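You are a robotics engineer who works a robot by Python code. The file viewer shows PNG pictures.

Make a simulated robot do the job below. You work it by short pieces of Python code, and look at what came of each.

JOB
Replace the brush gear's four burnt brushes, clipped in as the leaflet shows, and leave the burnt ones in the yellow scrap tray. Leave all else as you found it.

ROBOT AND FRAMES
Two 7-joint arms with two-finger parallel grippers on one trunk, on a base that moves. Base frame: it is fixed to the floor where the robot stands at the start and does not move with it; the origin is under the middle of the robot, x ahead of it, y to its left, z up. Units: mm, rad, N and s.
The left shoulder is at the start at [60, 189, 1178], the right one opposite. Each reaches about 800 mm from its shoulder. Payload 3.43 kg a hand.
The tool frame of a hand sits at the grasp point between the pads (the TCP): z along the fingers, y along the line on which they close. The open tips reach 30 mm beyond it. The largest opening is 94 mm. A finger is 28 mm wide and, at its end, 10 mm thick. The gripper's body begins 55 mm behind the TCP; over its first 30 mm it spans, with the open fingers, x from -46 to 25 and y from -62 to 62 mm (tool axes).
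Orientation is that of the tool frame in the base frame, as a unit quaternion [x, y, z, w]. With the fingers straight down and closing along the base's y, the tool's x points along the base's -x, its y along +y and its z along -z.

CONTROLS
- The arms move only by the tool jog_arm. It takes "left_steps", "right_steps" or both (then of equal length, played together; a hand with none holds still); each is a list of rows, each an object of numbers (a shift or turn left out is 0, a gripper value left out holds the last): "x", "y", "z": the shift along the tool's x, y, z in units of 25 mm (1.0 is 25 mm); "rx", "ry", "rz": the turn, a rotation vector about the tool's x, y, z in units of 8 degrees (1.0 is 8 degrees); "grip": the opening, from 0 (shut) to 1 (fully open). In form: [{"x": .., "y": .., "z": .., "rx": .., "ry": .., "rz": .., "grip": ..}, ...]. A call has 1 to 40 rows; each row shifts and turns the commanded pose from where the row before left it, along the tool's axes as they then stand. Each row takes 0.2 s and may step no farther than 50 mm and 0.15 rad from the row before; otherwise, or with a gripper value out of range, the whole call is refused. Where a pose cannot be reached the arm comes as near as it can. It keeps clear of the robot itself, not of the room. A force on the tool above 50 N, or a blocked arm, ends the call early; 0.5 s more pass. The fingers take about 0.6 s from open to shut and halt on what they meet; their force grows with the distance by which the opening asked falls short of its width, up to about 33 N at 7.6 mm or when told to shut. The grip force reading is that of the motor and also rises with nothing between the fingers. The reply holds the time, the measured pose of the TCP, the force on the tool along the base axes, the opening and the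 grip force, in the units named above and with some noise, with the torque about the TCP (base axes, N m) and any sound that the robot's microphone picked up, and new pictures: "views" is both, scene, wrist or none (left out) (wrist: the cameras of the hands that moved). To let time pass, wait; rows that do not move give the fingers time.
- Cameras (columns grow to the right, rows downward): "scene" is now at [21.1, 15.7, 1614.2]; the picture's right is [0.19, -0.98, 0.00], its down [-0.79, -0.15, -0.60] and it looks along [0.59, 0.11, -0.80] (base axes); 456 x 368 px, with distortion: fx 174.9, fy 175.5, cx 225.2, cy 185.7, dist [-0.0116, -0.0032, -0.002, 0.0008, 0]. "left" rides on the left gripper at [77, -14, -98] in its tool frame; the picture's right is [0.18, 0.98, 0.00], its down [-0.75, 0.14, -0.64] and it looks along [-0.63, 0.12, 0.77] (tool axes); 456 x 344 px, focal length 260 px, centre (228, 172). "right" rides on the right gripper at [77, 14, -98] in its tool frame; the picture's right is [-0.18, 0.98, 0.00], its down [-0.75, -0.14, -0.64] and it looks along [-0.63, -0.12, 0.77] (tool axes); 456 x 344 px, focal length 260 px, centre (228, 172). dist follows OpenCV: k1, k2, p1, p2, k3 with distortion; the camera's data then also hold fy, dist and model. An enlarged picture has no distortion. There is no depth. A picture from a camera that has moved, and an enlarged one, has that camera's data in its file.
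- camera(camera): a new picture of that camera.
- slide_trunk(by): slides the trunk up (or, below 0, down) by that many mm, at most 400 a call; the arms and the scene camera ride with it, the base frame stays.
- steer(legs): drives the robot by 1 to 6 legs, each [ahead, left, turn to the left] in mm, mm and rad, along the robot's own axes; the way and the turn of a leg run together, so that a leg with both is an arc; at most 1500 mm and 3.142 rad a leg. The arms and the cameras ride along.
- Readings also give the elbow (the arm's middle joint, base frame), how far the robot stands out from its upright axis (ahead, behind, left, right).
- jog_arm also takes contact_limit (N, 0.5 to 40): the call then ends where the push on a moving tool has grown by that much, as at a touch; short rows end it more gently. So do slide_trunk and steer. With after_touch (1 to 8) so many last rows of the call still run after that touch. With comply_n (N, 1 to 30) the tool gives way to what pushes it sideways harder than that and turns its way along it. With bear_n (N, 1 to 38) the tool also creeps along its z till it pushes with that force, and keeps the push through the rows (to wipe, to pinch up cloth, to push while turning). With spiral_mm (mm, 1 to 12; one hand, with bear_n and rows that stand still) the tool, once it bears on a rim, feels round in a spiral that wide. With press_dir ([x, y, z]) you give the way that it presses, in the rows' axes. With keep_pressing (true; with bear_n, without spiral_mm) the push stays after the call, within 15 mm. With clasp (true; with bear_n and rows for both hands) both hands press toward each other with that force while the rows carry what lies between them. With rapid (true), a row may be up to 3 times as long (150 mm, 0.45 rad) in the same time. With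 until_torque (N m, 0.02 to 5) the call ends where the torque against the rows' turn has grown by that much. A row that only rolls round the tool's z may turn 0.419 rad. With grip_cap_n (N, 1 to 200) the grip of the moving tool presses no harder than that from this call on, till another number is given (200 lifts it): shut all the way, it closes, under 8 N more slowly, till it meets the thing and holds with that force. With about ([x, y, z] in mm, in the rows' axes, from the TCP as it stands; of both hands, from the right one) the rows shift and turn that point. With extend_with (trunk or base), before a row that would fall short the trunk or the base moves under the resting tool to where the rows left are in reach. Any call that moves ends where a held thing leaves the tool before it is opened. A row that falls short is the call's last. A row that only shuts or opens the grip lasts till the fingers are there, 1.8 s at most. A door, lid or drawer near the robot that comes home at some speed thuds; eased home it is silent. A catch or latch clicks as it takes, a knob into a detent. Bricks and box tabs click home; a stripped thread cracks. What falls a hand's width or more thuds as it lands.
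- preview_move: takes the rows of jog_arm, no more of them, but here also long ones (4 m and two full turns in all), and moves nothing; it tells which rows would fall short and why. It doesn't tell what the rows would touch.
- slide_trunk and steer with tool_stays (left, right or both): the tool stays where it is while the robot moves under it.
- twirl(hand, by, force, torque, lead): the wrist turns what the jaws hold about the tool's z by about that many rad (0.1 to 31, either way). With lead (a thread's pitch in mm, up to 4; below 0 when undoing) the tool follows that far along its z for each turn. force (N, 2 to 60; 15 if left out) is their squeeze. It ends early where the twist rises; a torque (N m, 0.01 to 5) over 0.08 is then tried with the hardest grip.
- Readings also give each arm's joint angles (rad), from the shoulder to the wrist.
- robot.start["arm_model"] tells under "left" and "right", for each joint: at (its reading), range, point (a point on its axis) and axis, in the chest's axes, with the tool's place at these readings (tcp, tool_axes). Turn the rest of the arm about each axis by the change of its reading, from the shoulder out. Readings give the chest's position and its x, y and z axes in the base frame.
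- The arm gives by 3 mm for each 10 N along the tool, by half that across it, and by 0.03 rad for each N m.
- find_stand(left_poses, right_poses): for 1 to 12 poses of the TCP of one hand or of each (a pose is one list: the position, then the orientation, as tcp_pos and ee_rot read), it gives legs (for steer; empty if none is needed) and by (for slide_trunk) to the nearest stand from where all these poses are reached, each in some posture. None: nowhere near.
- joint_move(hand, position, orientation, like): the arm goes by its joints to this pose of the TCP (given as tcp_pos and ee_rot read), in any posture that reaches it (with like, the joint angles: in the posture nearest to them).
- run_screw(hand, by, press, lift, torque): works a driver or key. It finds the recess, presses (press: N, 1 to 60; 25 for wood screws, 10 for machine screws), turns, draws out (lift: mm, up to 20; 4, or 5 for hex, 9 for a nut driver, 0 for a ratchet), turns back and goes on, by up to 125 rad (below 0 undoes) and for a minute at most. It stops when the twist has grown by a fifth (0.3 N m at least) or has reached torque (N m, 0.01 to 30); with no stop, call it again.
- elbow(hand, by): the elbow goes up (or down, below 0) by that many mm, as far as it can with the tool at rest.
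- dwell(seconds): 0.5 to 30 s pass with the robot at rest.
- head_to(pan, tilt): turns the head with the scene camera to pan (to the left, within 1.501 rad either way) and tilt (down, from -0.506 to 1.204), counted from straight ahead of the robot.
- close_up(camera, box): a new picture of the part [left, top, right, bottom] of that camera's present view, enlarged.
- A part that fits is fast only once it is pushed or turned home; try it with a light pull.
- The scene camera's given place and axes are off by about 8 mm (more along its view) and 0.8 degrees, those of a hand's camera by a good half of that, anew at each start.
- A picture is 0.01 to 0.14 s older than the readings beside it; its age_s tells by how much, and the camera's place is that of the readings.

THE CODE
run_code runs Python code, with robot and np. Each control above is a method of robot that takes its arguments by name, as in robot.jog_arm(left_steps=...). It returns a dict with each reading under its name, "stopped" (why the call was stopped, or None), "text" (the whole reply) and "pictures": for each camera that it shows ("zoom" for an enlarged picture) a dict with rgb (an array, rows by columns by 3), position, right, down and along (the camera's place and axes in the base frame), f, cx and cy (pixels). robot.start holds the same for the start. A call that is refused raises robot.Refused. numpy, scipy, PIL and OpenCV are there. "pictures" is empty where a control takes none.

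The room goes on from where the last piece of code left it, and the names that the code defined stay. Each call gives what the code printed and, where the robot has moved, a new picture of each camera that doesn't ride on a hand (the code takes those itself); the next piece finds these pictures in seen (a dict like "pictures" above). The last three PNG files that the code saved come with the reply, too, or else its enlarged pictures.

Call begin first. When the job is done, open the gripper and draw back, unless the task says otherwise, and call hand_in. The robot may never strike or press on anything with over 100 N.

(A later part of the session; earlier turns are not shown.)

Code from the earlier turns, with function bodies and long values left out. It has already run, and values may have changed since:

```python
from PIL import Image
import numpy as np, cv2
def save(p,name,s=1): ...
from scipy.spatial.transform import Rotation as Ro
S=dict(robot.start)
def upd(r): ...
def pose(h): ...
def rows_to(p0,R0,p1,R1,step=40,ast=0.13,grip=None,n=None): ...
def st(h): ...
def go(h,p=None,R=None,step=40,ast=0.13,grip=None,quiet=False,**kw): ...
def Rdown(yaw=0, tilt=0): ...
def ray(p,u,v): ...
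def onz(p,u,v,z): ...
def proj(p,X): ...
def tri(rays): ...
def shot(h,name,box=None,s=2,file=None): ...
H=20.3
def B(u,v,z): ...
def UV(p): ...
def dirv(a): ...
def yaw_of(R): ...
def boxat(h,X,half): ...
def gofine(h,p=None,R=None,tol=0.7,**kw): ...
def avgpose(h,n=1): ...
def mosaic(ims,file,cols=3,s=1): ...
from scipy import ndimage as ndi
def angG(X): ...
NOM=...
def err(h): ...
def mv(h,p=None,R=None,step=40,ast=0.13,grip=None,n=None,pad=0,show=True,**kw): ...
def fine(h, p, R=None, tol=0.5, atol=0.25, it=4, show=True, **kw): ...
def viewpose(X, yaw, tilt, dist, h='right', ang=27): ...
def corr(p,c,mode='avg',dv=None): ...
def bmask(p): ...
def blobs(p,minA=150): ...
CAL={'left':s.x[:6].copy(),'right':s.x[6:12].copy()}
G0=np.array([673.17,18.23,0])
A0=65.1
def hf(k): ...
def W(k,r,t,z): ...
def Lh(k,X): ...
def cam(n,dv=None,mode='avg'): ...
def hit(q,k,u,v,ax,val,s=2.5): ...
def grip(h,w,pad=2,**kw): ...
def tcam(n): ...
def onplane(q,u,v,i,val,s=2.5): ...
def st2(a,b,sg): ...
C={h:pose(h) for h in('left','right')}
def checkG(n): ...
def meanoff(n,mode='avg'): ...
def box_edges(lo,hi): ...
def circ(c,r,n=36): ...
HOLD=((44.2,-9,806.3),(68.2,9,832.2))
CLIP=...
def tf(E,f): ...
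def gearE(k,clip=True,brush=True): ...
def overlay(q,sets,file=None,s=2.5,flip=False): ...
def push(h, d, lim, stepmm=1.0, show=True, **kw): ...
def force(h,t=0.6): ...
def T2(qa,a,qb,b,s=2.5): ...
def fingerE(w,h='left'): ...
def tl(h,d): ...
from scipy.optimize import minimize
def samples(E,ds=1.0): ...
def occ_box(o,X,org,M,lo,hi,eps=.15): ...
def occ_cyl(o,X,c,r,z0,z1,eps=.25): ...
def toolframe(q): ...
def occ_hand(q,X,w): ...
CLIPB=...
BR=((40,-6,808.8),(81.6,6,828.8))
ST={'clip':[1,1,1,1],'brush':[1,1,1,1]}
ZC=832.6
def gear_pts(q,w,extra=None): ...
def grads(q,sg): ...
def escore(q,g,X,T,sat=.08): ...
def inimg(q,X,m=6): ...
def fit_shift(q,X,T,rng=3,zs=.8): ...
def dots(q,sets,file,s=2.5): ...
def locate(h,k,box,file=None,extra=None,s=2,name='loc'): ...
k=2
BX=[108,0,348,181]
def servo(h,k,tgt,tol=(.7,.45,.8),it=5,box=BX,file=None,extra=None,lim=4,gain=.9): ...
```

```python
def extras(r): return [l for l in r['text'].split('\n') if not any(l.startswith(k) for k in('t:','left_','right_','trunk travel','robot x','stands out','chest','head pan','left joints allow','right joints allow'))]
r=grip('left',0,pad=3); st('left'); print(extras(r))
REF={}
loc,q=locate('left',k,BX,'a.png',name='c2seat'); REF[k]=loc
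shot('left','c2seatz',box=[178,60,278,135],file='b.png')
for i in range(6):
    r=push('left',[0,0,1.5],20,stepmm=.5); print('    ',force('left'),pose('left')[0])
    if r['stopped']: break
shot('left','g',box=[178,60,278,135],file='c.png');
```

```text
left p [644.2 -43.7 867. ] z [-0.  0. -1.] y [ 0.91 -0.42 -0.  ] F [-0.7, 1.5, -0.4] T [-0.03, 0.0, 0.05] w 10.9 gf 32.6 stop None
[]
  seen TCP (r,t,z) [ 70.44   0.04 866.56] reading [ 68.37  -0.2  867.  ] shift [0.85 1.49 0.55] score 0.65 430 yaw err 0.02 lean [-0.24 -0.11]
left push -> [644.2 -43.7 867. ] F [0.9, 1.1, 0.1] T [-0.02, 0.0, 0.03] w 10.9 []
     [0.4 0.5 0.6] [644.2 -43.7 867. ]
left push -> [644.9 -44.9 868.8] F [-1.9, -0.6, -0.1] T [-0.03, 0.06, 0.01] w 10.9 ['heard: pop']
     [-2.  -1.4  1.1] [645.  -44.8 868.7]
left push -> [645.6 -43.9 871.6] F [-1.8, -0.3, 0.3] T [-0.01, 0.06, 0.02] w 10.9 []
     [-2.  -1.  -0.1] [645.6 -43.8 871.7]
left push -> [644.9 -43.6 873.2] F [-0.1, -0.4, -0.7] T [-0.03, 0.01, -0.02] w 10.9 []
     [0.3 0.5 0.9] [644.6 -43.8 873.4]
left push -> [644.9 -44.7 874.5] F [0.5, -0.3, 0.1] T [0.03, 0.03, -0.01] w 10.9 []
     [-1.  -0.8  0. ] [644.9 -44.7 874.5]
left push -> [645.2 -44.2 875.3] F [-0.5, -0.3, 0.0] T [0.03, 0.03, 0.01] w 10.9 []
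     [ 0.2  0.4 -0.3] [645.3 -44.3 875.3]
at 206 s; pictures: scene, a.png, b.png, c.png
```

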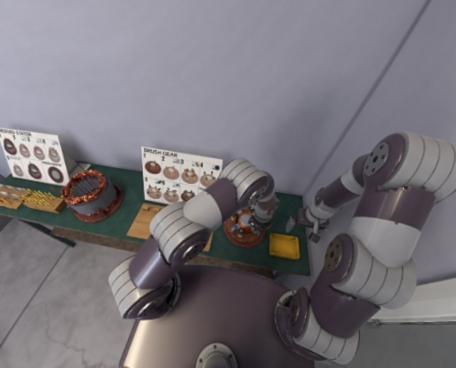

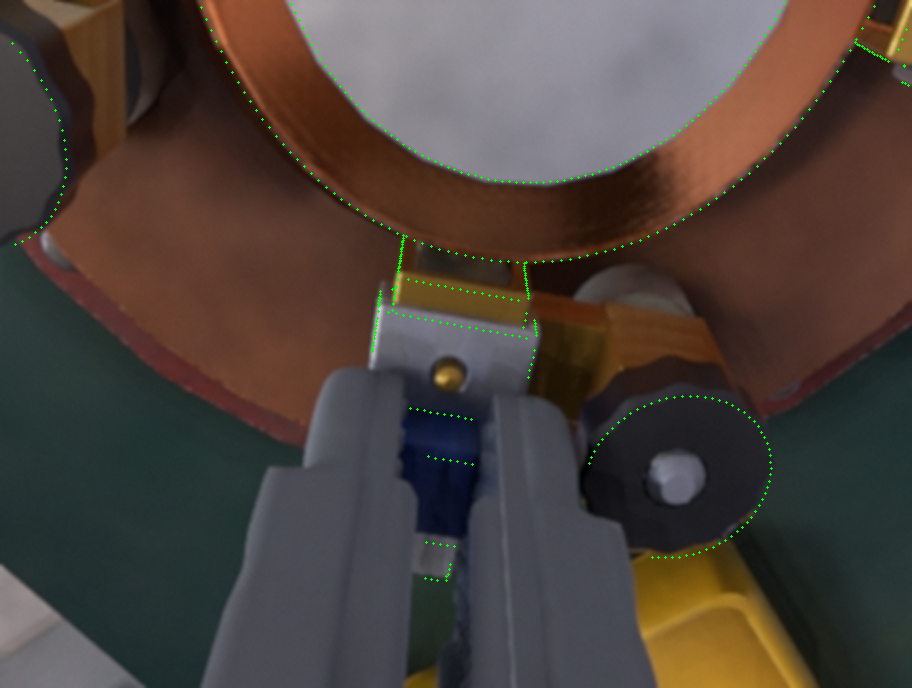

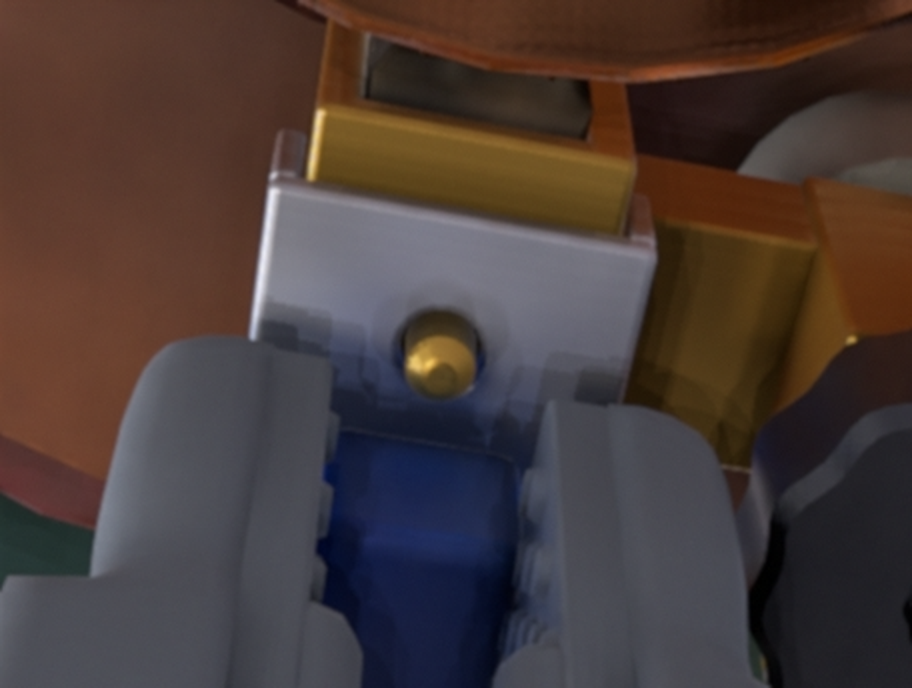

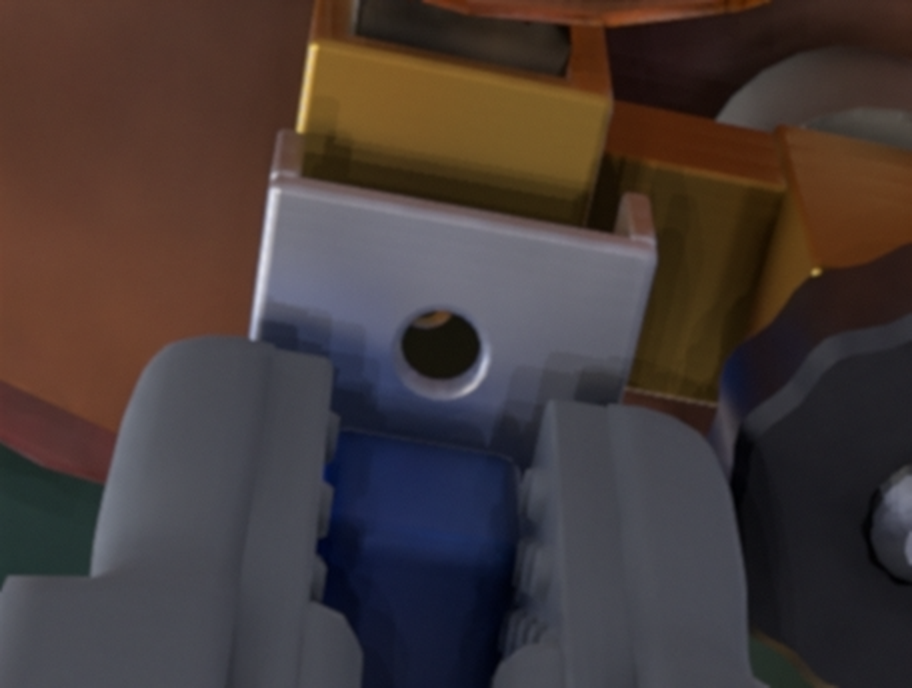

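```python
push('left',[0,0,14],6,stepmm=1.5); ST['clip'][k]=0
mv('left',C['left'][0]+[0,0,30],show=False)
RESTS=[(632.2,138.1),(632.4,200.3),(632.9,261.5),(633.1,323.8)]
def restE(j):
    u,v=RESTS[j]; return tf(box_edges((u-7.9,v-16.6,768.3),(u+7.9,v+16.6,790)),lambda x:B(*x))
def clip_tool(rz,b):
    # box b of the clip (holder axes) in the tool frame, camera on the pin side; rz = TCP's (r,t,z) when the clip is seated
    return tf(box_edges(*b),lambda x:np.array([rz[0]-x[0],x[1]-rz[1],rz[2]-x[2]]))
def rest_pts(q,j,held=None):
    u,v=RESTS[j]; X,T=samples(restE(j)); o=q['position']
    Mb=np.array([dirv(H),dirv(H+90),[0,0,1]]).T
    m=occ_box(o,X,np.zeros(3),Mb,(u-7.9,v-16.6,768.3),(u+7.9,v+16.6,790))|occ_hand(q,X,S['left_grip_width'])
    if held is not None:
        org,M=toolframe(q)
        for lo,hi in CLIPB: m|=occ_box(o,X,org,M,(held[0]-hi[0],lo[1]-held[1],held[2]-hi[2]),(held[0]-lo[0],hi[1]-held[1],held[2]-lo[2]),eps=-1)
    m|=X[:,2]<769
    return X[~m],T[~m]
def locrest(j,file,held=None):
    shot('left','loc',box=BX); q=cam('loc'); X,T=rest_pts(q,j,held); d,sc,Xf=fit_shift(q,X,T,zs=.3)
    if file: dots(q,[(Xf,(0,255,0))],file,2)
    q['position']=q['position']-d; org,M=toolframe(q); loc=UV(org)-[*RESTS[j],0]
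    print('  seen TCP from rest (u,v,z)',loc,'shift',UV(d),'score %.2f'%sc,len(Xf)); return loc
j=0; sg=-1
mv('left',B(RESTS[j][0],RESTS[j][1]+sg*7.4,905),Rdown(H+90*sg),step=30)
mv('left',B(RESTS[j][0],RESTS[j][1]+sg*7.4,850),step=15,pad=3)
loc=locrest(j,'a.png',REF[k])
```

```text
left push -> [644.6 -44.2 890.6] F [-0.2, 0.8, 0.6] T [0.0, 0.02, 0.0] w 10.9 []
left at [545.4 342.  905.1] err [-2.19  0.09  0.1 ] [ 0.28 -0.2  -0.19] F [-0.6, -0.2, -0.8] w 10.9 gf 33.3 
left at [543.9 343.  849.6] err [-3.69  1.09 -0.4 ] [ 0.28 -0.2  -0.19] F [0.3, -0.6, 0.1] w 10.9 gf 33.4 
  seen TCP from rest (u,v,z) [ -3.63  -6.52 850.17] shift [0.48 1.32 0.12] score 0.56 68
at 215 s; pictures: scene, a.png
```

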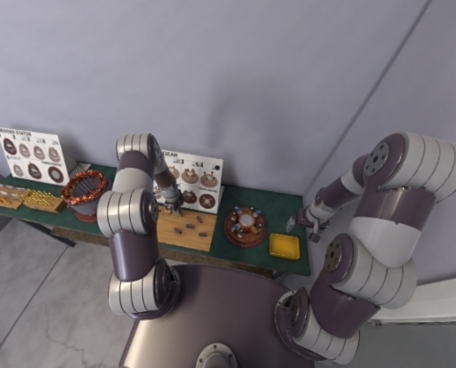

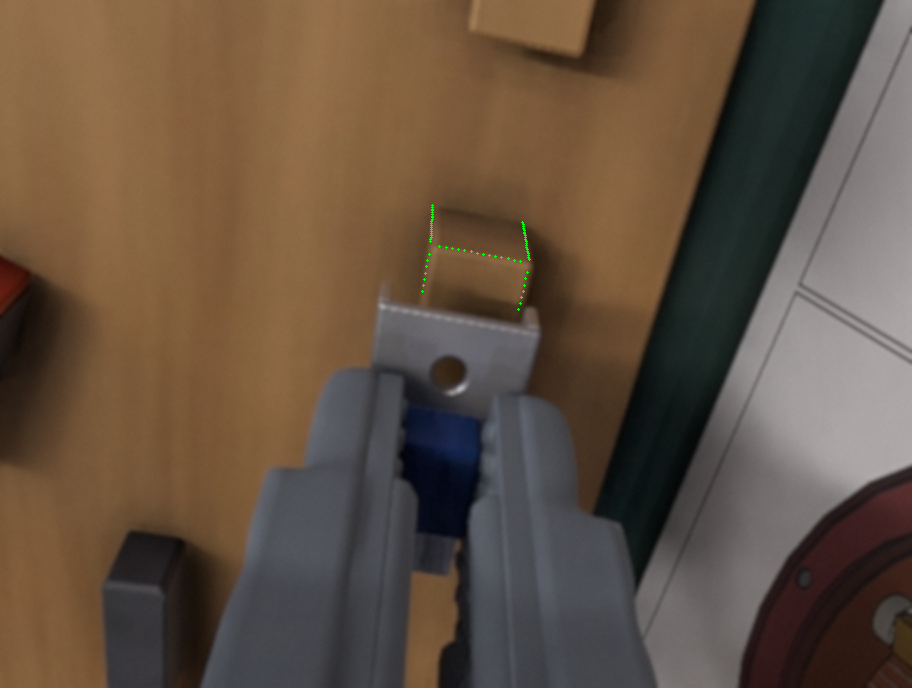

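```python
def servo_rest(j,tgt,held,tol=(.7,.9,1.5),it=4,file=None):
    for i in range(it):
        loc=locrest(j,file,held); e=np.array(tgt)-loc
        if (np.abs(e)<tol).all() or i==it-1: break
        e[np.abs(e)<np.array(tol)*.6]=0
        r=push('left',B(*e)*.9,4,show=False)
        if r['stopped']: print('touch!',S['left_contact_force']); break
        upd(robot.dwell(seconds=.5))
    return loc
servo_rest(j,(0,sg*7.4,843),REF[k])
push('left',[0,0,-9],3); upd(robot.dwell(seconds=.5))
servo_rest(j,(0,sg*7.4,833.5),REF[k],file='a.png')
r=push('left',[0,0,-13],2.5,stepmm=.5); print(force('left'))
locrest(j,'b.png',REF[k]);
```

```text
seen TCP from rest (u,v,z) [ -3.63  -6.52 850.18] shift [0.48 1.33 0.12] score 0.56 68
  seen TCP from rest (u,v,z) [ -0.03  -6.68 841.48] shift [0.68 0.02 0.27] score 0.59 64
  seen TCP from rest (u,v,z) [  0.88  -7.63 842.53] shift [ 1.44 -0.27  0.2 ] score 0.58 65
  seen TCP from rest (u,v,z) [ -0.17  -7.71 843.01] shift [0.94 0.28 0.23] score 0.58 65
left push -> [550.2 342.4 833.7] F [0.6, 0.0, -1.4] T [-0.02, 0.01, -0.01] w 10.9 []
  seen TCP from rest (u,v,z) [  0.4   -7.97 833.68] shift [ 1.42 -0.64  0.19] score 0.60 60
left push -> [548.9 342.3 826.4] F [0.4, 0.3, 0.8] T [0.04, -0.01, -0.01] w 10.9 ["stopped in row 20 (left hand): the force on the tool changed by as much as was asked; the commanded pose now lies on the row's line, as far along as the tool got"]
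[ 0.7 -0.5  0.5]
  seen TCP from rest (u,v,z) [ -0.51  -5.82 825.14] shift [ 1.6  -1.63  0.75] score 0.59 54
at 227 s; pictures: scene, a.png, b.png
```

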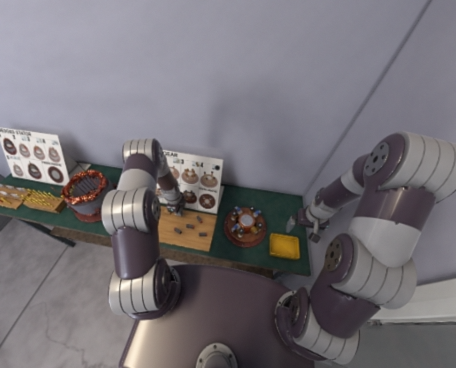

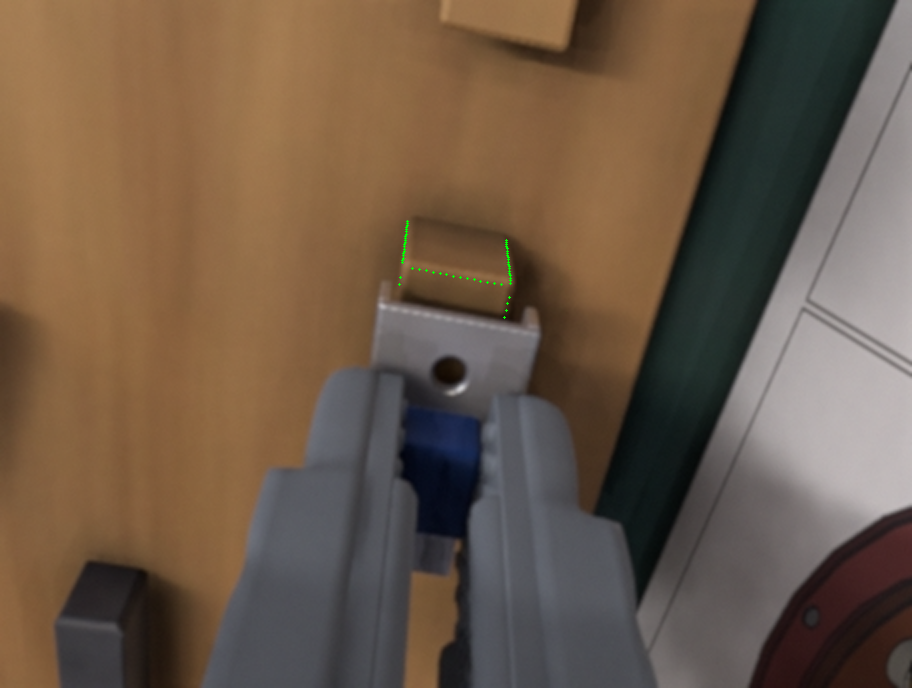

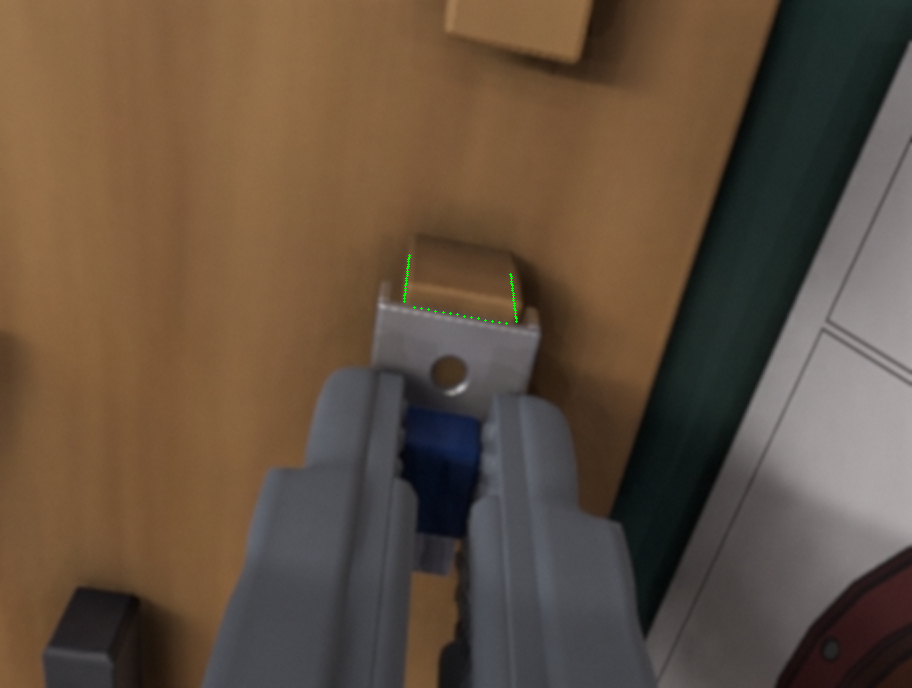

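```python
r=grip('left',17.5,pad=3); print(extras(r))
push('left',[0,0,16],4,stepmm=1.5)
shot('left','g',box=BX,file='a.png')
mv('left',C['left'][0]+[0,0,70],show=False)
k=3
print(robot.preview_move(left_steps=rows_to(*C['left'],W(k,70,-.5,915),Rdown(A0+90*k))+[{'z':2}])['text'])
```

```text
[]
left push -> [549.1 343.3 842.3] F [0.4, 0.1, 0.0] T [0.0, 0.02, 0.03] w 18.1 []
every row is in reach
at 232 s; pictures: scene, a.png
```

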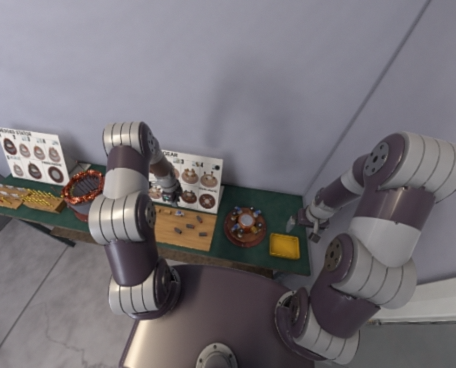

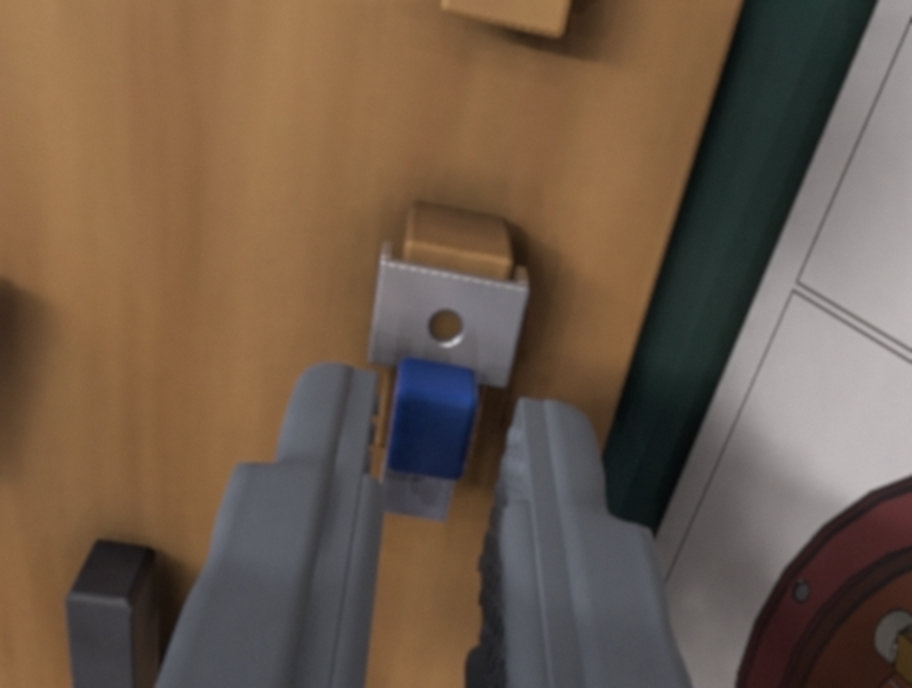

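```python
def clip_reach(k):
    mv('left',W(k,70,-.5,915),Rdown(A0+90*k),step=30); print(S['left_joint angles'])
    mv('left',W(k,70,-.5,882),pad=2,step=15)
    servo('left',k,(70,-.6,881))
    r=push('left',[0,0,-14],4); upd(robot.dwell(seconds=.5))
    loc=servo('left',k,(70,-.2,866.5),file='a.png')
    return not r['stopped'] and (np.abs(loc-[70,-.2,866.5])<[1.5,1,1.5]).all()
def clip_lift(k):
    r=grip('left',0,pad=3); st('left')
    loc,q=locate('left',k,BX,name=f'c{k}seat'); REF[k]=loc
    r=push('left',[0,0,9],20,stepmm=.5)
    if r['stopped']: return False
    r=push('left',[0,0,14],6,stepmm=1.5)
    if r['stopped']: return False
    ST['clip'][k]=0
    shot('left','g',box=BX,file='b.png')
    mv('left',C['left'][0]+[0,0,28],show=False); return True
def clip_park(k,j,sg):
    off=sg*(REF[k][0]-62.5)
    mv('left',B(RESTS[j][0],RESTS[j][1]+off,905),Rdown(H+90*sg),step=30)
    mv('left',B(RESTS[j][0],RESTS[j][1]+off,850),step=15,pad=3)
    servo_rest(j,(0,off,843),REF[k])
    r=push('left',[0,0,-9],3); upd(robot.dwell(seconds=.5))
    servo_rest(j,(0,off,833.5),REF[k],it=3)
    r=push('left',[0,0,-13],2.5,stepmm=.5)
    z=pose('left')[0][2]
    if not r['stopped'] or abs(z-(REF[k][2]-41))>2.5:
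        shot('left','g',box=BX,file='c.png'); print('odd height',z); return False
    grip('left',17.5,pad=3)
    push('left',[0,0,16],4,stepmm=1.5)
    shot('left',f'park{k}',box=BX,file='c.png')
    mv('left',C['left'][0]+[0,0,70],show=False); return True
if clip_reach(3): print(clip_lift(3))
```

```text
left at [738.5 -12.5 912.3] err [ 2.05 -0.8  -2.7 ] [ 0.19  0.31 -0.17] F [-1.1, 0.0, -0.9] w 18.1 gf 0.1 
[-0.59, 1.005, 0.206, 1.155, -0.002, 0.775, -0.197]
left at [736.8 -13.8 880.9] err [ 0.35 -2.1  -1.1 ] [ 0.16  0.2  -0.17] F [-0.1, -0.2, -0.1] w 18.1 gf 0.0 
  seen TCP (r,t,z) [ 74.13  -2.15 880.37] reading [ 71.2   -2.26 880.9 ] shift [-2.27  1.17  0.15] score 0.73 608 yaw err -0.19 lean [-0.11  0.06]
  seen TCP (r,t,z) [ 69.37   0.78 882.84] reading [ 67.06   2.87 881.7 ] shift [-1.25  1.61 -0.53] score 0.76 544 yaw err -0.14 lean [-0.05  0.1 ]
  seen TCP (r,t,z) [ 69.38  -1.06 882.09] reading [ 68.28  -1.19 882.1 ] shift [-0.96  0.46 -0.11] score 0.75 601 yaw err -0.16 lean [0.01 0.08]
  seen TCP (r,t,z) [ 69.92  -0.64 880.71] reading [ 68.89  -0.14 878.8 ] shift [-1.7   0.59 -0.8 ] score 0.74 586 yaw err -0.21 lean [-0.07  0.05]
left push -> [734.6 -10.4 865.7] F [-0.1, -0.4, 0.4] T [0.04, -0.02, 0.01] w 18.1 []
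  seen TCP (r,t,z) [ 69.39  -0.88 866.38] reading [ 67.77  -0.1  865.8 ] shift [-0.75  0.92 -0.46] score 0.73 490 yaw err -0.23 lean [-0.03  0.05]
  seen TCP (r,t,z) [ 69.68  -0.6  865.78] reading [ 67.21   0.4  865.  ] shift [-1.32  1.58 -0.47] score 0.72 470 yaw err -0.19 lean [-0.    0.05]
left p [734.6  -9.4 865. ] z [-0.  0. -1.] y [ 0.42  0.91 -0.  ] F [-1.5, 0.0, -0.1] T [-0.03, -0.01, 0.07] w 10.5 gf 33.2 stop None
  seen TCP (r,t,z) [ 70.03  -0.14 865.49] reading [ 67.35   0.8  865.  ] shift [-2.03  1.53 -0.39] score 0.73 416 yaw err -0.07 lean [-0.15 -0.08]
left push -> [735.5 -11.3 874.5] F [1.1, 0.2, -0.1] T [-0.01, -0.01, -0.03] w 10.5 ['heard: pop']
left push -> [735.8 -10.  889.4] F [0.8, 0.0, 0.4] T [0.01, -0.01, 0.01] w 10.5 []
True
at 254 s; pictures: scene, a.png, b.png
```

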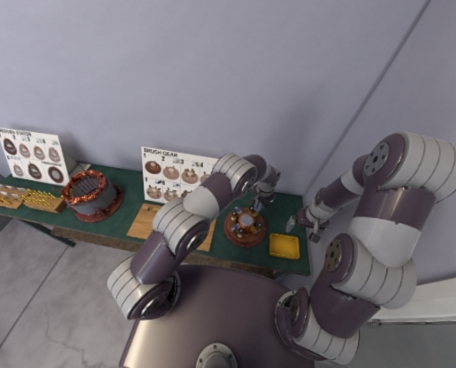

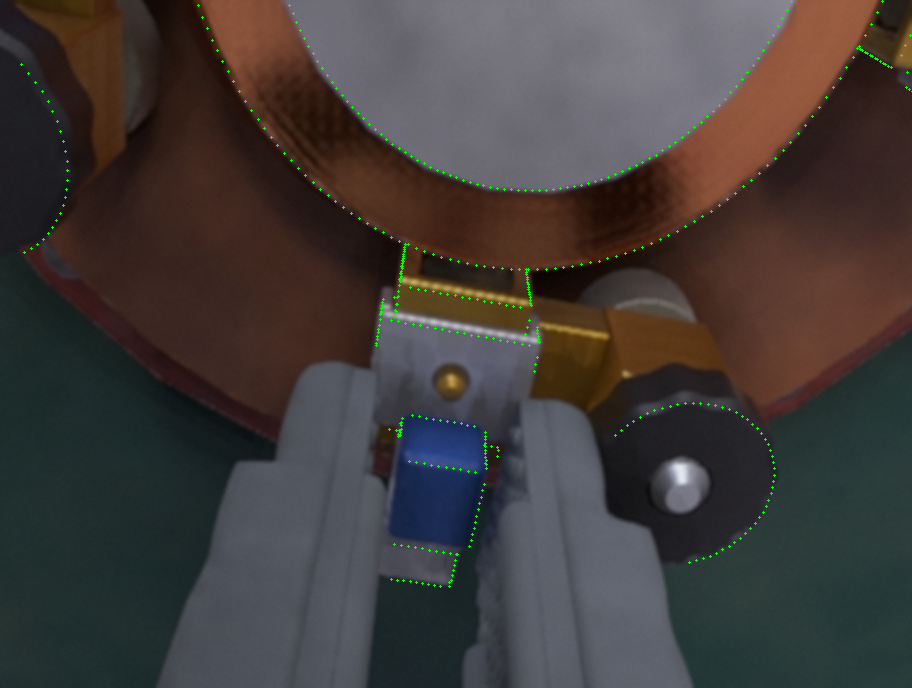

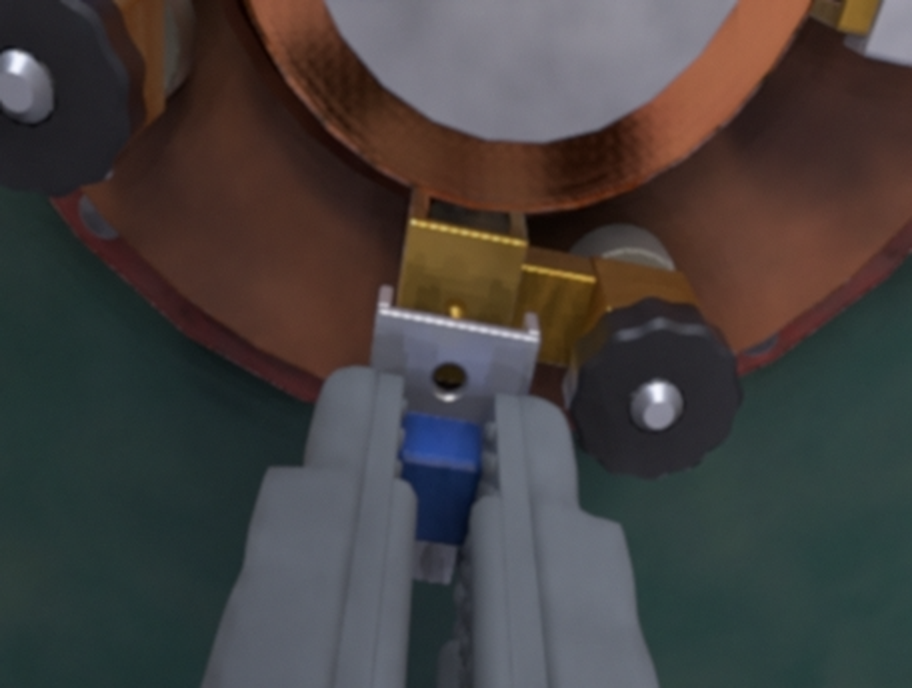

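```python
ok=clip_park(3,1,-1); print(ok)
if ok:
    print(robot.preview_move(left_steps=rows_to(*C['left'],W(0,70,-.5,915),Rdown(A0))+[{'z':2}])['text'])
    if clip_reach(0): print(clip_lift(0))
```

```text
left at [528.1 396.3 904.9] err [ 1.86 -3.9  -0.1 ] [-0.16 -0.03 -0.19] F [0.0, 0.0, -0.2] w 10.5 gf 33.1 
left at [524.2 397.9 851.1] err [-2.04 -2.3   1.1 ] [-0.19  0.13 -0.19] F [0.1, -0.4, 0.7] w 10.5 gf 33.2 
  seen TCP from rest (u,v,z) [ -3.56 -10.99 850.79] shift [0.94 1.33 0.14] score 0.59 80
  seen TCP from rest (u,v,z) [  1.17  -1.69 843.93] shift [ 1.76 -4.1  -0.06] score 0.56 64
  seen TCP from rest (u,v,z) [  1.06 -10.96 842.94] shift [ 1.41 -0.48  0.04] score 0.59 75
  seen TCP from rest (u,v,z) [  0.3   -8.27 842.9 ] shift [1.58 0.99 0.  ] score 0.56 66
left push -> [527.7 402.4 834.7] F [-0.8, 0.6, 0.8] T [0.0, 0.01, 0.01] w 10.5 []
  seen TCP from rest (u,v,z) [ -0.32  -7.28 834.33] shift [1.79 0.27 0.26] score 0.57 59
left push -> [527.9 401.3 822.7] F [-0.5, -1.0, -0.3] T [0.01, 0.01, -0.03] w 10.5 ["stopped in row 20 (left hand): the force on the tool changed by as much as was asked; the commanded pose now lies on the row's line, as far along as the tool got"]
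left push -> [527.7 399.7 841.6] F [0.0, -0.9, 0.1] T [-0.01, -0.02, 0.0] w 17.9 []
True
every row is in reach
left at [703.4  81.8 917.7] err [0.3  0.29 2.7 ] [ 0.22 -0.13 -0.42] F [0.4, 0.2, 0.5] w 17.9 gf 0.0 
[-0.408, 0.794, 0.363, 1.36, -0.003, 0.621, 1.192]
left at [701.6  80.7 886.8] err [-1.5  -0.81  4.8 ] [ 0.22 -0.13 -0.42] F [0.6, 0.4, 0.1] w 17.9 gf 0.1 
  seen TCP (r,t,z) [ 71.01   0.23 885.91] reading [ 68.63   0.51 886.8 ] shift [-1.41 -2.13 -0.22] score 0.67 562 yaw err -0.43 lean [ 0.28 -0.04]
  seen TCP (r,t,z) [ 69.64  -1.57 879.91] reading [ 68.16  -0.37 879.9 ] shift [-1.61 -1.42 -0.05] score 0.66 565 yaw err -0.38 lean [ 0.26 -0.06]
  seen TCP (r,t,z) [ 69.39  -1.31 881.24] reading [ 67.44  -0.48 881.9 ] shift [-1.25 -1.34  0.39] score 0.67 575 yaw err -0.40 lean [ 0.32 -0.1 ]
  seen TCP (r,t,z) [ 69.89  -0.09 881.17] reading [ 69.3   0.5 880.4] shift [-0.99 -0.85 -0.65] score 0.66 546 yaw err -0.40 lean [ 0.3  -0.07]
  seen TCP (r,t,z) [ 70.63  -0.36 881.14] reading [ 69.97   0.25 880.5 ] shift [-1.05 -0.91 -0.53] score 0.67 560 yaw err -0.40 lean [ 0.3  -0.07]
left push -> [700.6  79.4 875.9] F [0.7, -0.1, -0.3] T [-0.02, 0.01, 0.03] w 17.9 ["stopped in row 8 (left hand): the force on the tool changed by as much as was asked; the commanded pose now lies on the row's line, as far along as the tool got"]
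  seen TCP (r,t,z) [ 69.54  -0.73 875.51] reading [ 68.18  -1.35 874.6 ] shift [-0.68 -1.96 -0.64] score 0.66 572 yaw err -0.39 lean [ 0.27 -0.06]
  seen TCP (r,t,z) [ 70.7   -0.24 867.98] reading [ 69.63  -0.45 868.3 ] shift [-0.49 -1.    0.58] score 0.63 498 yaw err -0.28 lean [ 0.24 -0.17]
  seen TCP (r,t,z) [ 69.87  -0.21 866.02] reading [ 68.31   0.26 866.4 ] shift [-0.99 -1.28  0.74] score 0.62 471 yaw err -0.35 lean [ 0.36 -0.14]
at 295 s; pictures: scene, c.png, a.png
```

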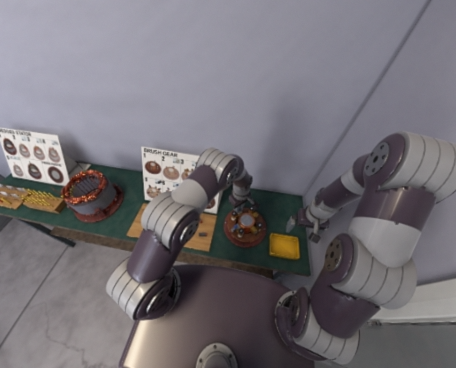

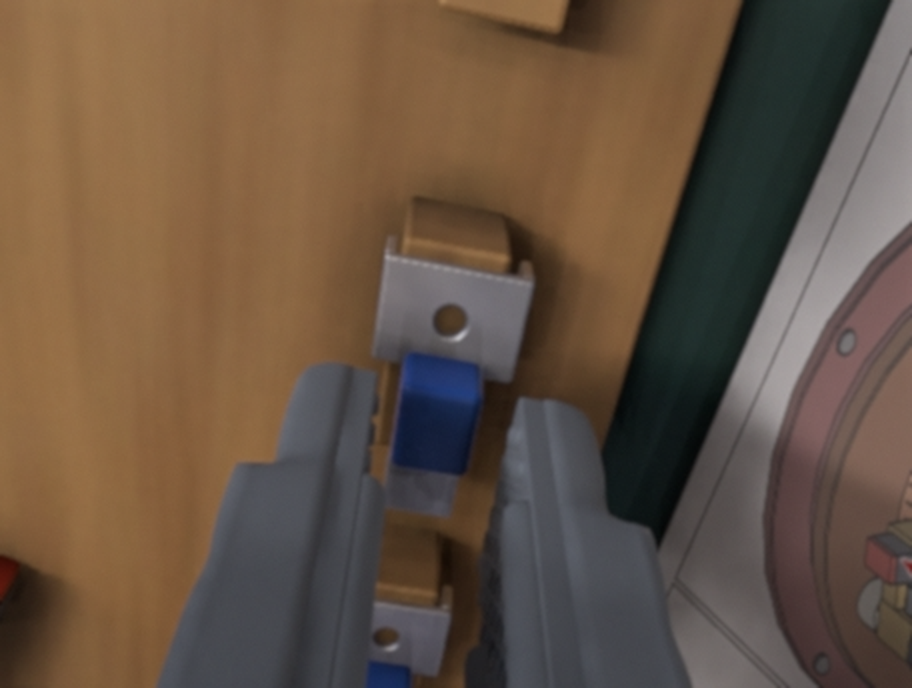

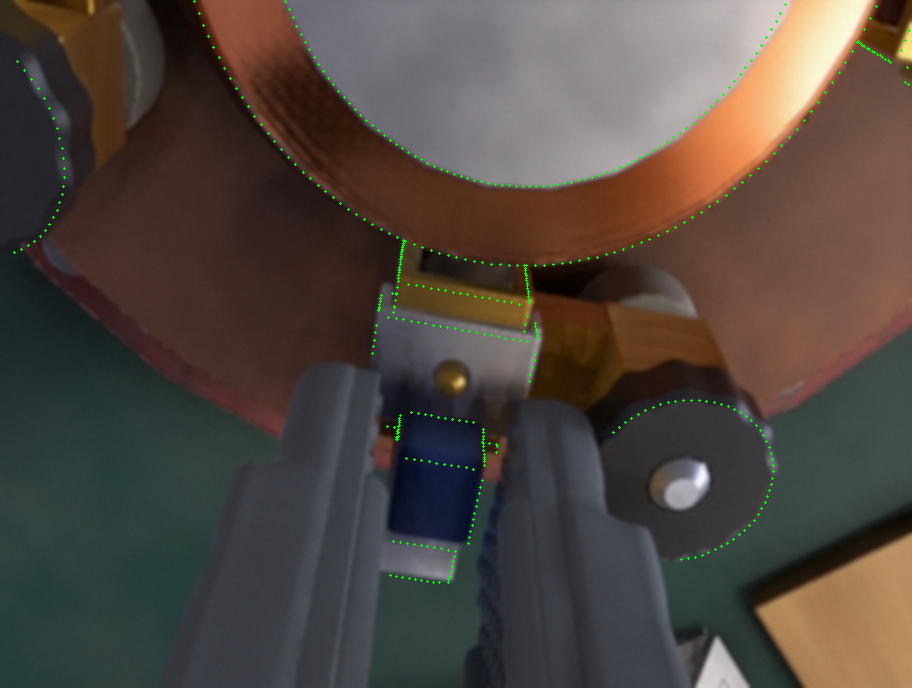

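```python
if clip_lift(0):
    mv('left',B(620,100,915),Rdown(H+90),show=False)
    print(clip_park(0,2,1))
```

```text
left p [701.5  80.5 866.2] z [-0.  0. -1.] y [-0.9   0.43  0.  ] F [1.1, -0.7, -0.8] T [0.06, -0.08, 0.02] w 10.7 gf 32.6 stop None
  seen TCP (r,t,z) [ 70.14  -0.15 865.8 ] reading [ 68.41   0.52 866.2 ] shift [-1.11 -1.58  0.17] score 0.62 416 yaw err -0.37 lean [0.   0.11]
left push -> [701.2  80.  873.9] F [-0.3, 0.2, -0.2] T [0.02, 0.01, 0.0] w 10.7 ['heard: pop']
left push -> [701.2  80.8 888. ] F [-0.3, 0.2, -0.3] T [0.05, 0.01, 0.04] w 10.7 []
left at [500.7 473.6 903.1] err [ 0.49  1.6  -1.9 ] [-0.  -0.  -0.1] F [0.2, 1.2, 0.0] w 10.7 gf 32.8 
left at [499.3 471.5 848.2] err [-0.91 -0.5  -1.8 ] [-0.  -0.  -0.1] F [0.6, 0.4, -0.1] w 10.7 gf 32.8 
  seen TCP from rest (u,v,z) [ -0.53   8.99 847.03] shift [-0.01 -1.33  0.28] score 0.66 72
  seen TCP from rest (u,v,z) [  0.59   8.   843.99] shift [ 1.06 -1.72 -0.11] score 0.64 66
left push -> [502.5 471.5 836.5] F [-0.1, 0.5, 0.1] T [0.01, 0.02, -0.02] w 10.7 []
  seen TCP from rest (u,v,z) [  0.56   7.11 836.27] shift [ 2.09 -0.23  0.2 ] score 0.73 60
  seen TCP from rest (u,v,z) [ -0.06   6.61 832.69] shift [ 1.08 -0.05  0.38] score 0.74 60
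  seen TCP from rest (u,v,z) [ -0.13   7.37 834.  ] shift [ 0.78 -0.67  0.21] score 0.72 60
left push -> [503.6 473.4 824.7] F [-0.2, 0.2, 0.9] T [0.02, 0.01, -0.01] w 10.7 ["stopped in row 24 (left hand): the force on the tool changed by as much as was asked; the commanded pose now lies on the row's line, as far along as the tool got"]
left push -> [501.4 472.8 842. ] F [-0.5, -0.1, 0.0] T [0.02, -0.03, 0.01] w 17.5 []
True
at 326 s; pictures: scene, b.png, c.png
```

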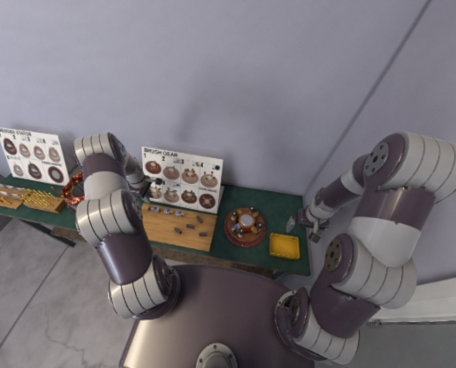

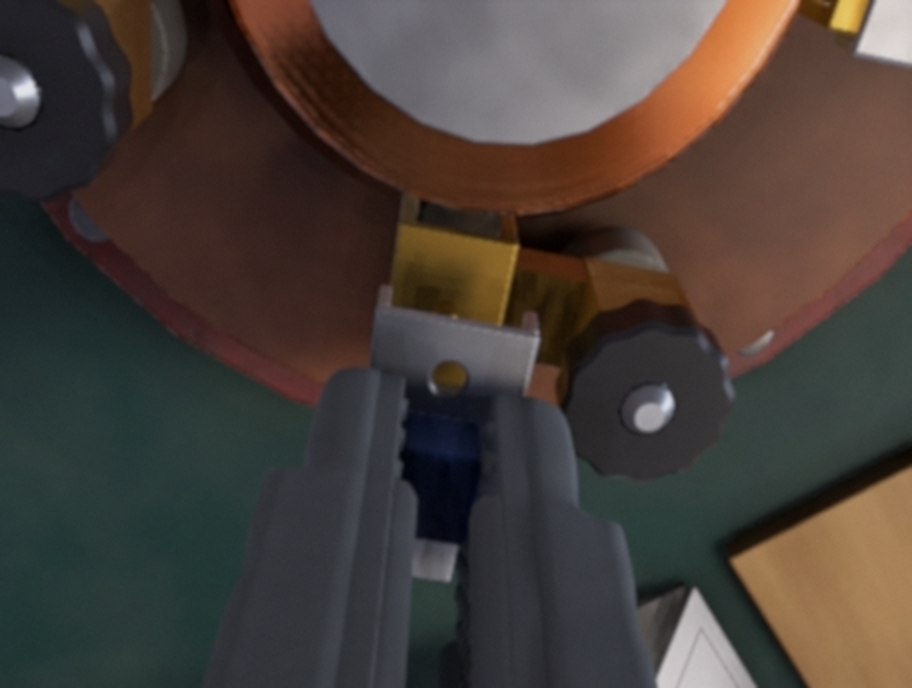

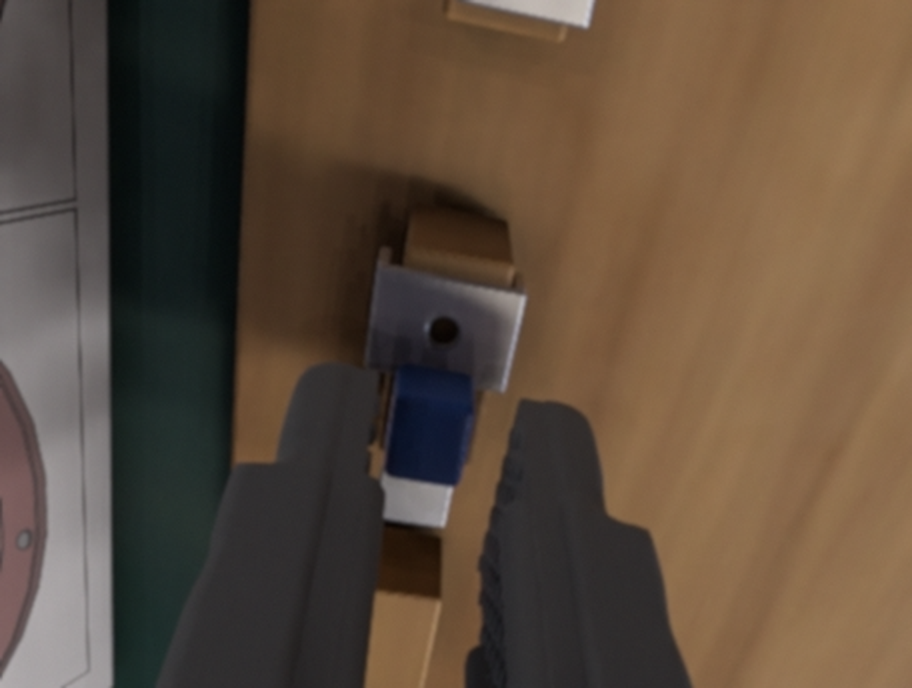

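```python
t=robot.preview_move(left_steps=rows_to(*C['left'],W(1,70,-.5,915),Rdown(A0+90))+[{'z':2}])['text']; print(t)
if 'every row' in t and clip_reach(1) and clip_lift(1):
    print(clip_park(1,3,1))
```

```text
every row is in reach
left at [607.8  50.5 913.5] err [-2.09  2.34 -1.5 ] [-0.05 -0.22 -0.17] F [0.3, 0.5, -0.4] w 17.5 gf 0.1 
[-0.508, 0.522, 0.569, 1.677, -0.002, 0.367, 2.864]
left at [606.5  49.9 880.7] err [-3.39  1.74 -1.3 ] [ 0.11 -0.02 -0.17] F [0.3, -0.6, -0.5] w 17.5 gf 0.0 
  seen TCP (r,t,z) [ 74.08  -0.14 881.95] reading [ 73.81  -0.66 880.7 ] shift [ 0.33 -0.05 -1.18] score 0.64 557 yaw err -0.20 lean [ 0.05 -0.12]
  seen TCP (r,t,z) [ 70.28   0.52 880.21] reading [ 69.31   0.24 880.1 ] shift [ 1.21 -0.14 -0.44] score 0.65 542 yaw err -0.22 lean [-0.05 -0.09]
  seen TCP (r,t,z) [ 70.34   0.53 880.17] reading [ 69.31   0.24 880.1 ] shift [ 1.25 -0.15 -0.39] score 0.65 542 yaw err -0.22 lean [-0.05 -0.09]
  seen TCP (r,t,z) [ 70.01  -0.23 880.49] reading [ 69.07  -0.43 880.3 ] shift [ 1.14 -0.2  -0.52] score 0.66 557 yaw err -0.22 lean [-0.05 -0.09]
left push -> [611.9  49.1 867. ] F [0.0, -0.8, -0.5] T [0.01, 0.02, 0.03] w 17.5 []
  seen TCP (r,t,z) [ 69.95  -2.04 868.72] reading [ 68.61  -2.29 867.1 ] shift [ 0.36 -0.49 -0.95] score 0.64 569 yaw err -0.17 lean [ 0.04 -0.09]
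touch! [1.0, 0.6, -0.3]
at 340 s; pictures: scene, a.png
```

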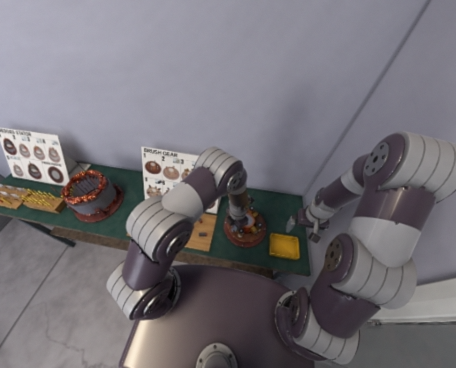

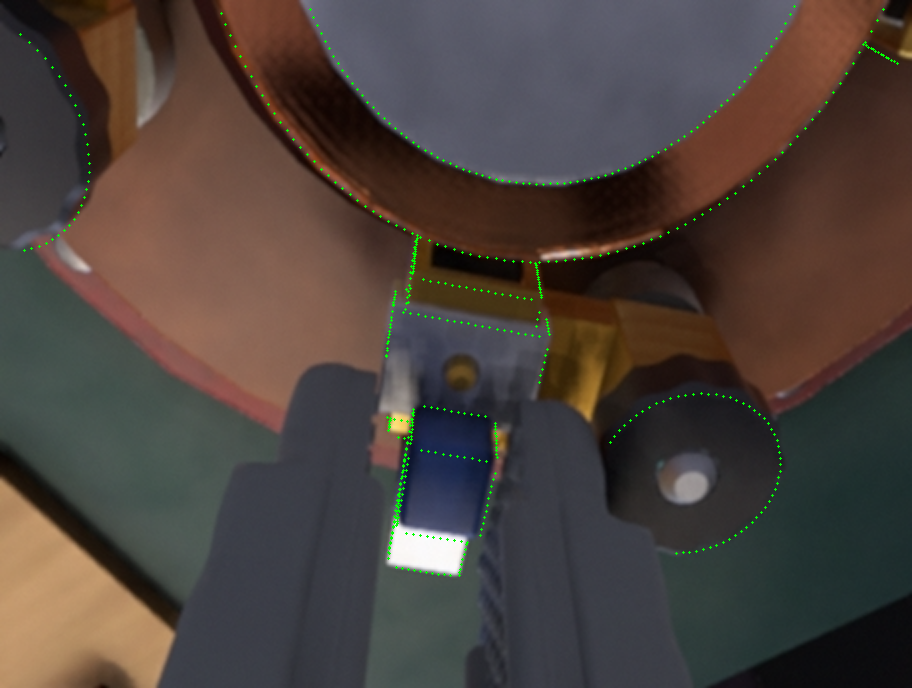

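```python
loc=servo('left',1,(70,-.5,866.8),tol=(1,.7,1.2),file='a.png')
if (np.abs(loc-[70,-.3,866.5])<[1.5,1,1.6]).all() and clip_lift(1):
    print(clip_park(1,3,1))
```

```text
seen TCP (r,t,z) [ 70.29  -0.58 866.82] reading [ 68.76   1.19 866.3 ] shift [ 0.72 -1.65 -0.08] score 0.61 474 yaw err -0.15 lean [-0.08 -0.08]
left p [610.2  46.  866.3] z [ 0.  0. -1.] y [-0.42 -0.91 -0.  ] F [0.3, -0.4, 0.2] T [0.04, -0.05, -0.01] w 10.6 gf 32.6 stop None
  seen TCP (r,t,z) [ 70.4   -0.43 866.52] reading [ 68.81   1.32 866.3 ] shift [ 0.79 -1.65  0.23] score 0.59 406 yaw err -0.08 lean [ 0.   -0.18]
left push -> [611.8  46.9 876. ] F [-0.6, 0.0, -0.3] T [-0.05, 0.0, 0.01] w 10.6 ['heard: pop']
left push -> [611.5  47.3 891.2] F [-0.6, -0.1, -0.3] T [0.0, -0.01, -0.02] w 10.6 []
left at [481.7 536.  906.6] err [3.   5.26 1.6 ] [ 0.19 -0.13 -0.19] F [-0.5, -0.5, 0.1] w 10.6 gf 33.2 
left at [479.4 534.1 851.4] err [0.7  3.36 1.4 ] [ 0.19 -0.13 -0.19] F [0.3, -0.6, -0.7] w 10.6 gf 32.5 
  seen TCP from rest (u,v,z) [  0.81  11.65 851.  ] shift [ 1.06 -1.07 -0.16] score 0.74 80
  seen TCP from rest (u,v,z) [ -0.45   7.31 845.59] shift [ 1.77 -1.72 -0.1 ] score 0.68 66
  seen TCP from rest (u,v,z) [  0.7    9.14 841.12] shift [ 1.14 -1.88 -0.07] score 0.72 66
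  seen TCP from rest (u,v,z) [  0.93   6.91 843.75] shift [ 0.79 -1.82 -0.03] score 0.68 64
left push -> [480.4 529.  835. ] F [-1.0, -0.4, -0.4] T [-0.01, -0.01, -0.01] w 10.6 []
  seen TCP from rest (u,v,z) [  0.12   7.11 834.97] shift [ 0.75 -1.03  0.2 ] score 0.77 58
left push -> [480.6 528.8 825.3] F [0.3, -0.6, 0.6] T [-0.02, -0.03, -0.01] w 10.6 ["stopped in row 22 (left hand): the force on the tool changed by as much as was asked; the commanded pose now lies on the row's line, as far along as the tool got"]
left push -> [481.6 529.7 842.8] F [0.2, 0.0, -0.2] T [0.0, 0.04, -0.02] w 18.0 []
True
at 372 s; pictures: scene, a.png, b.png, c.png
```

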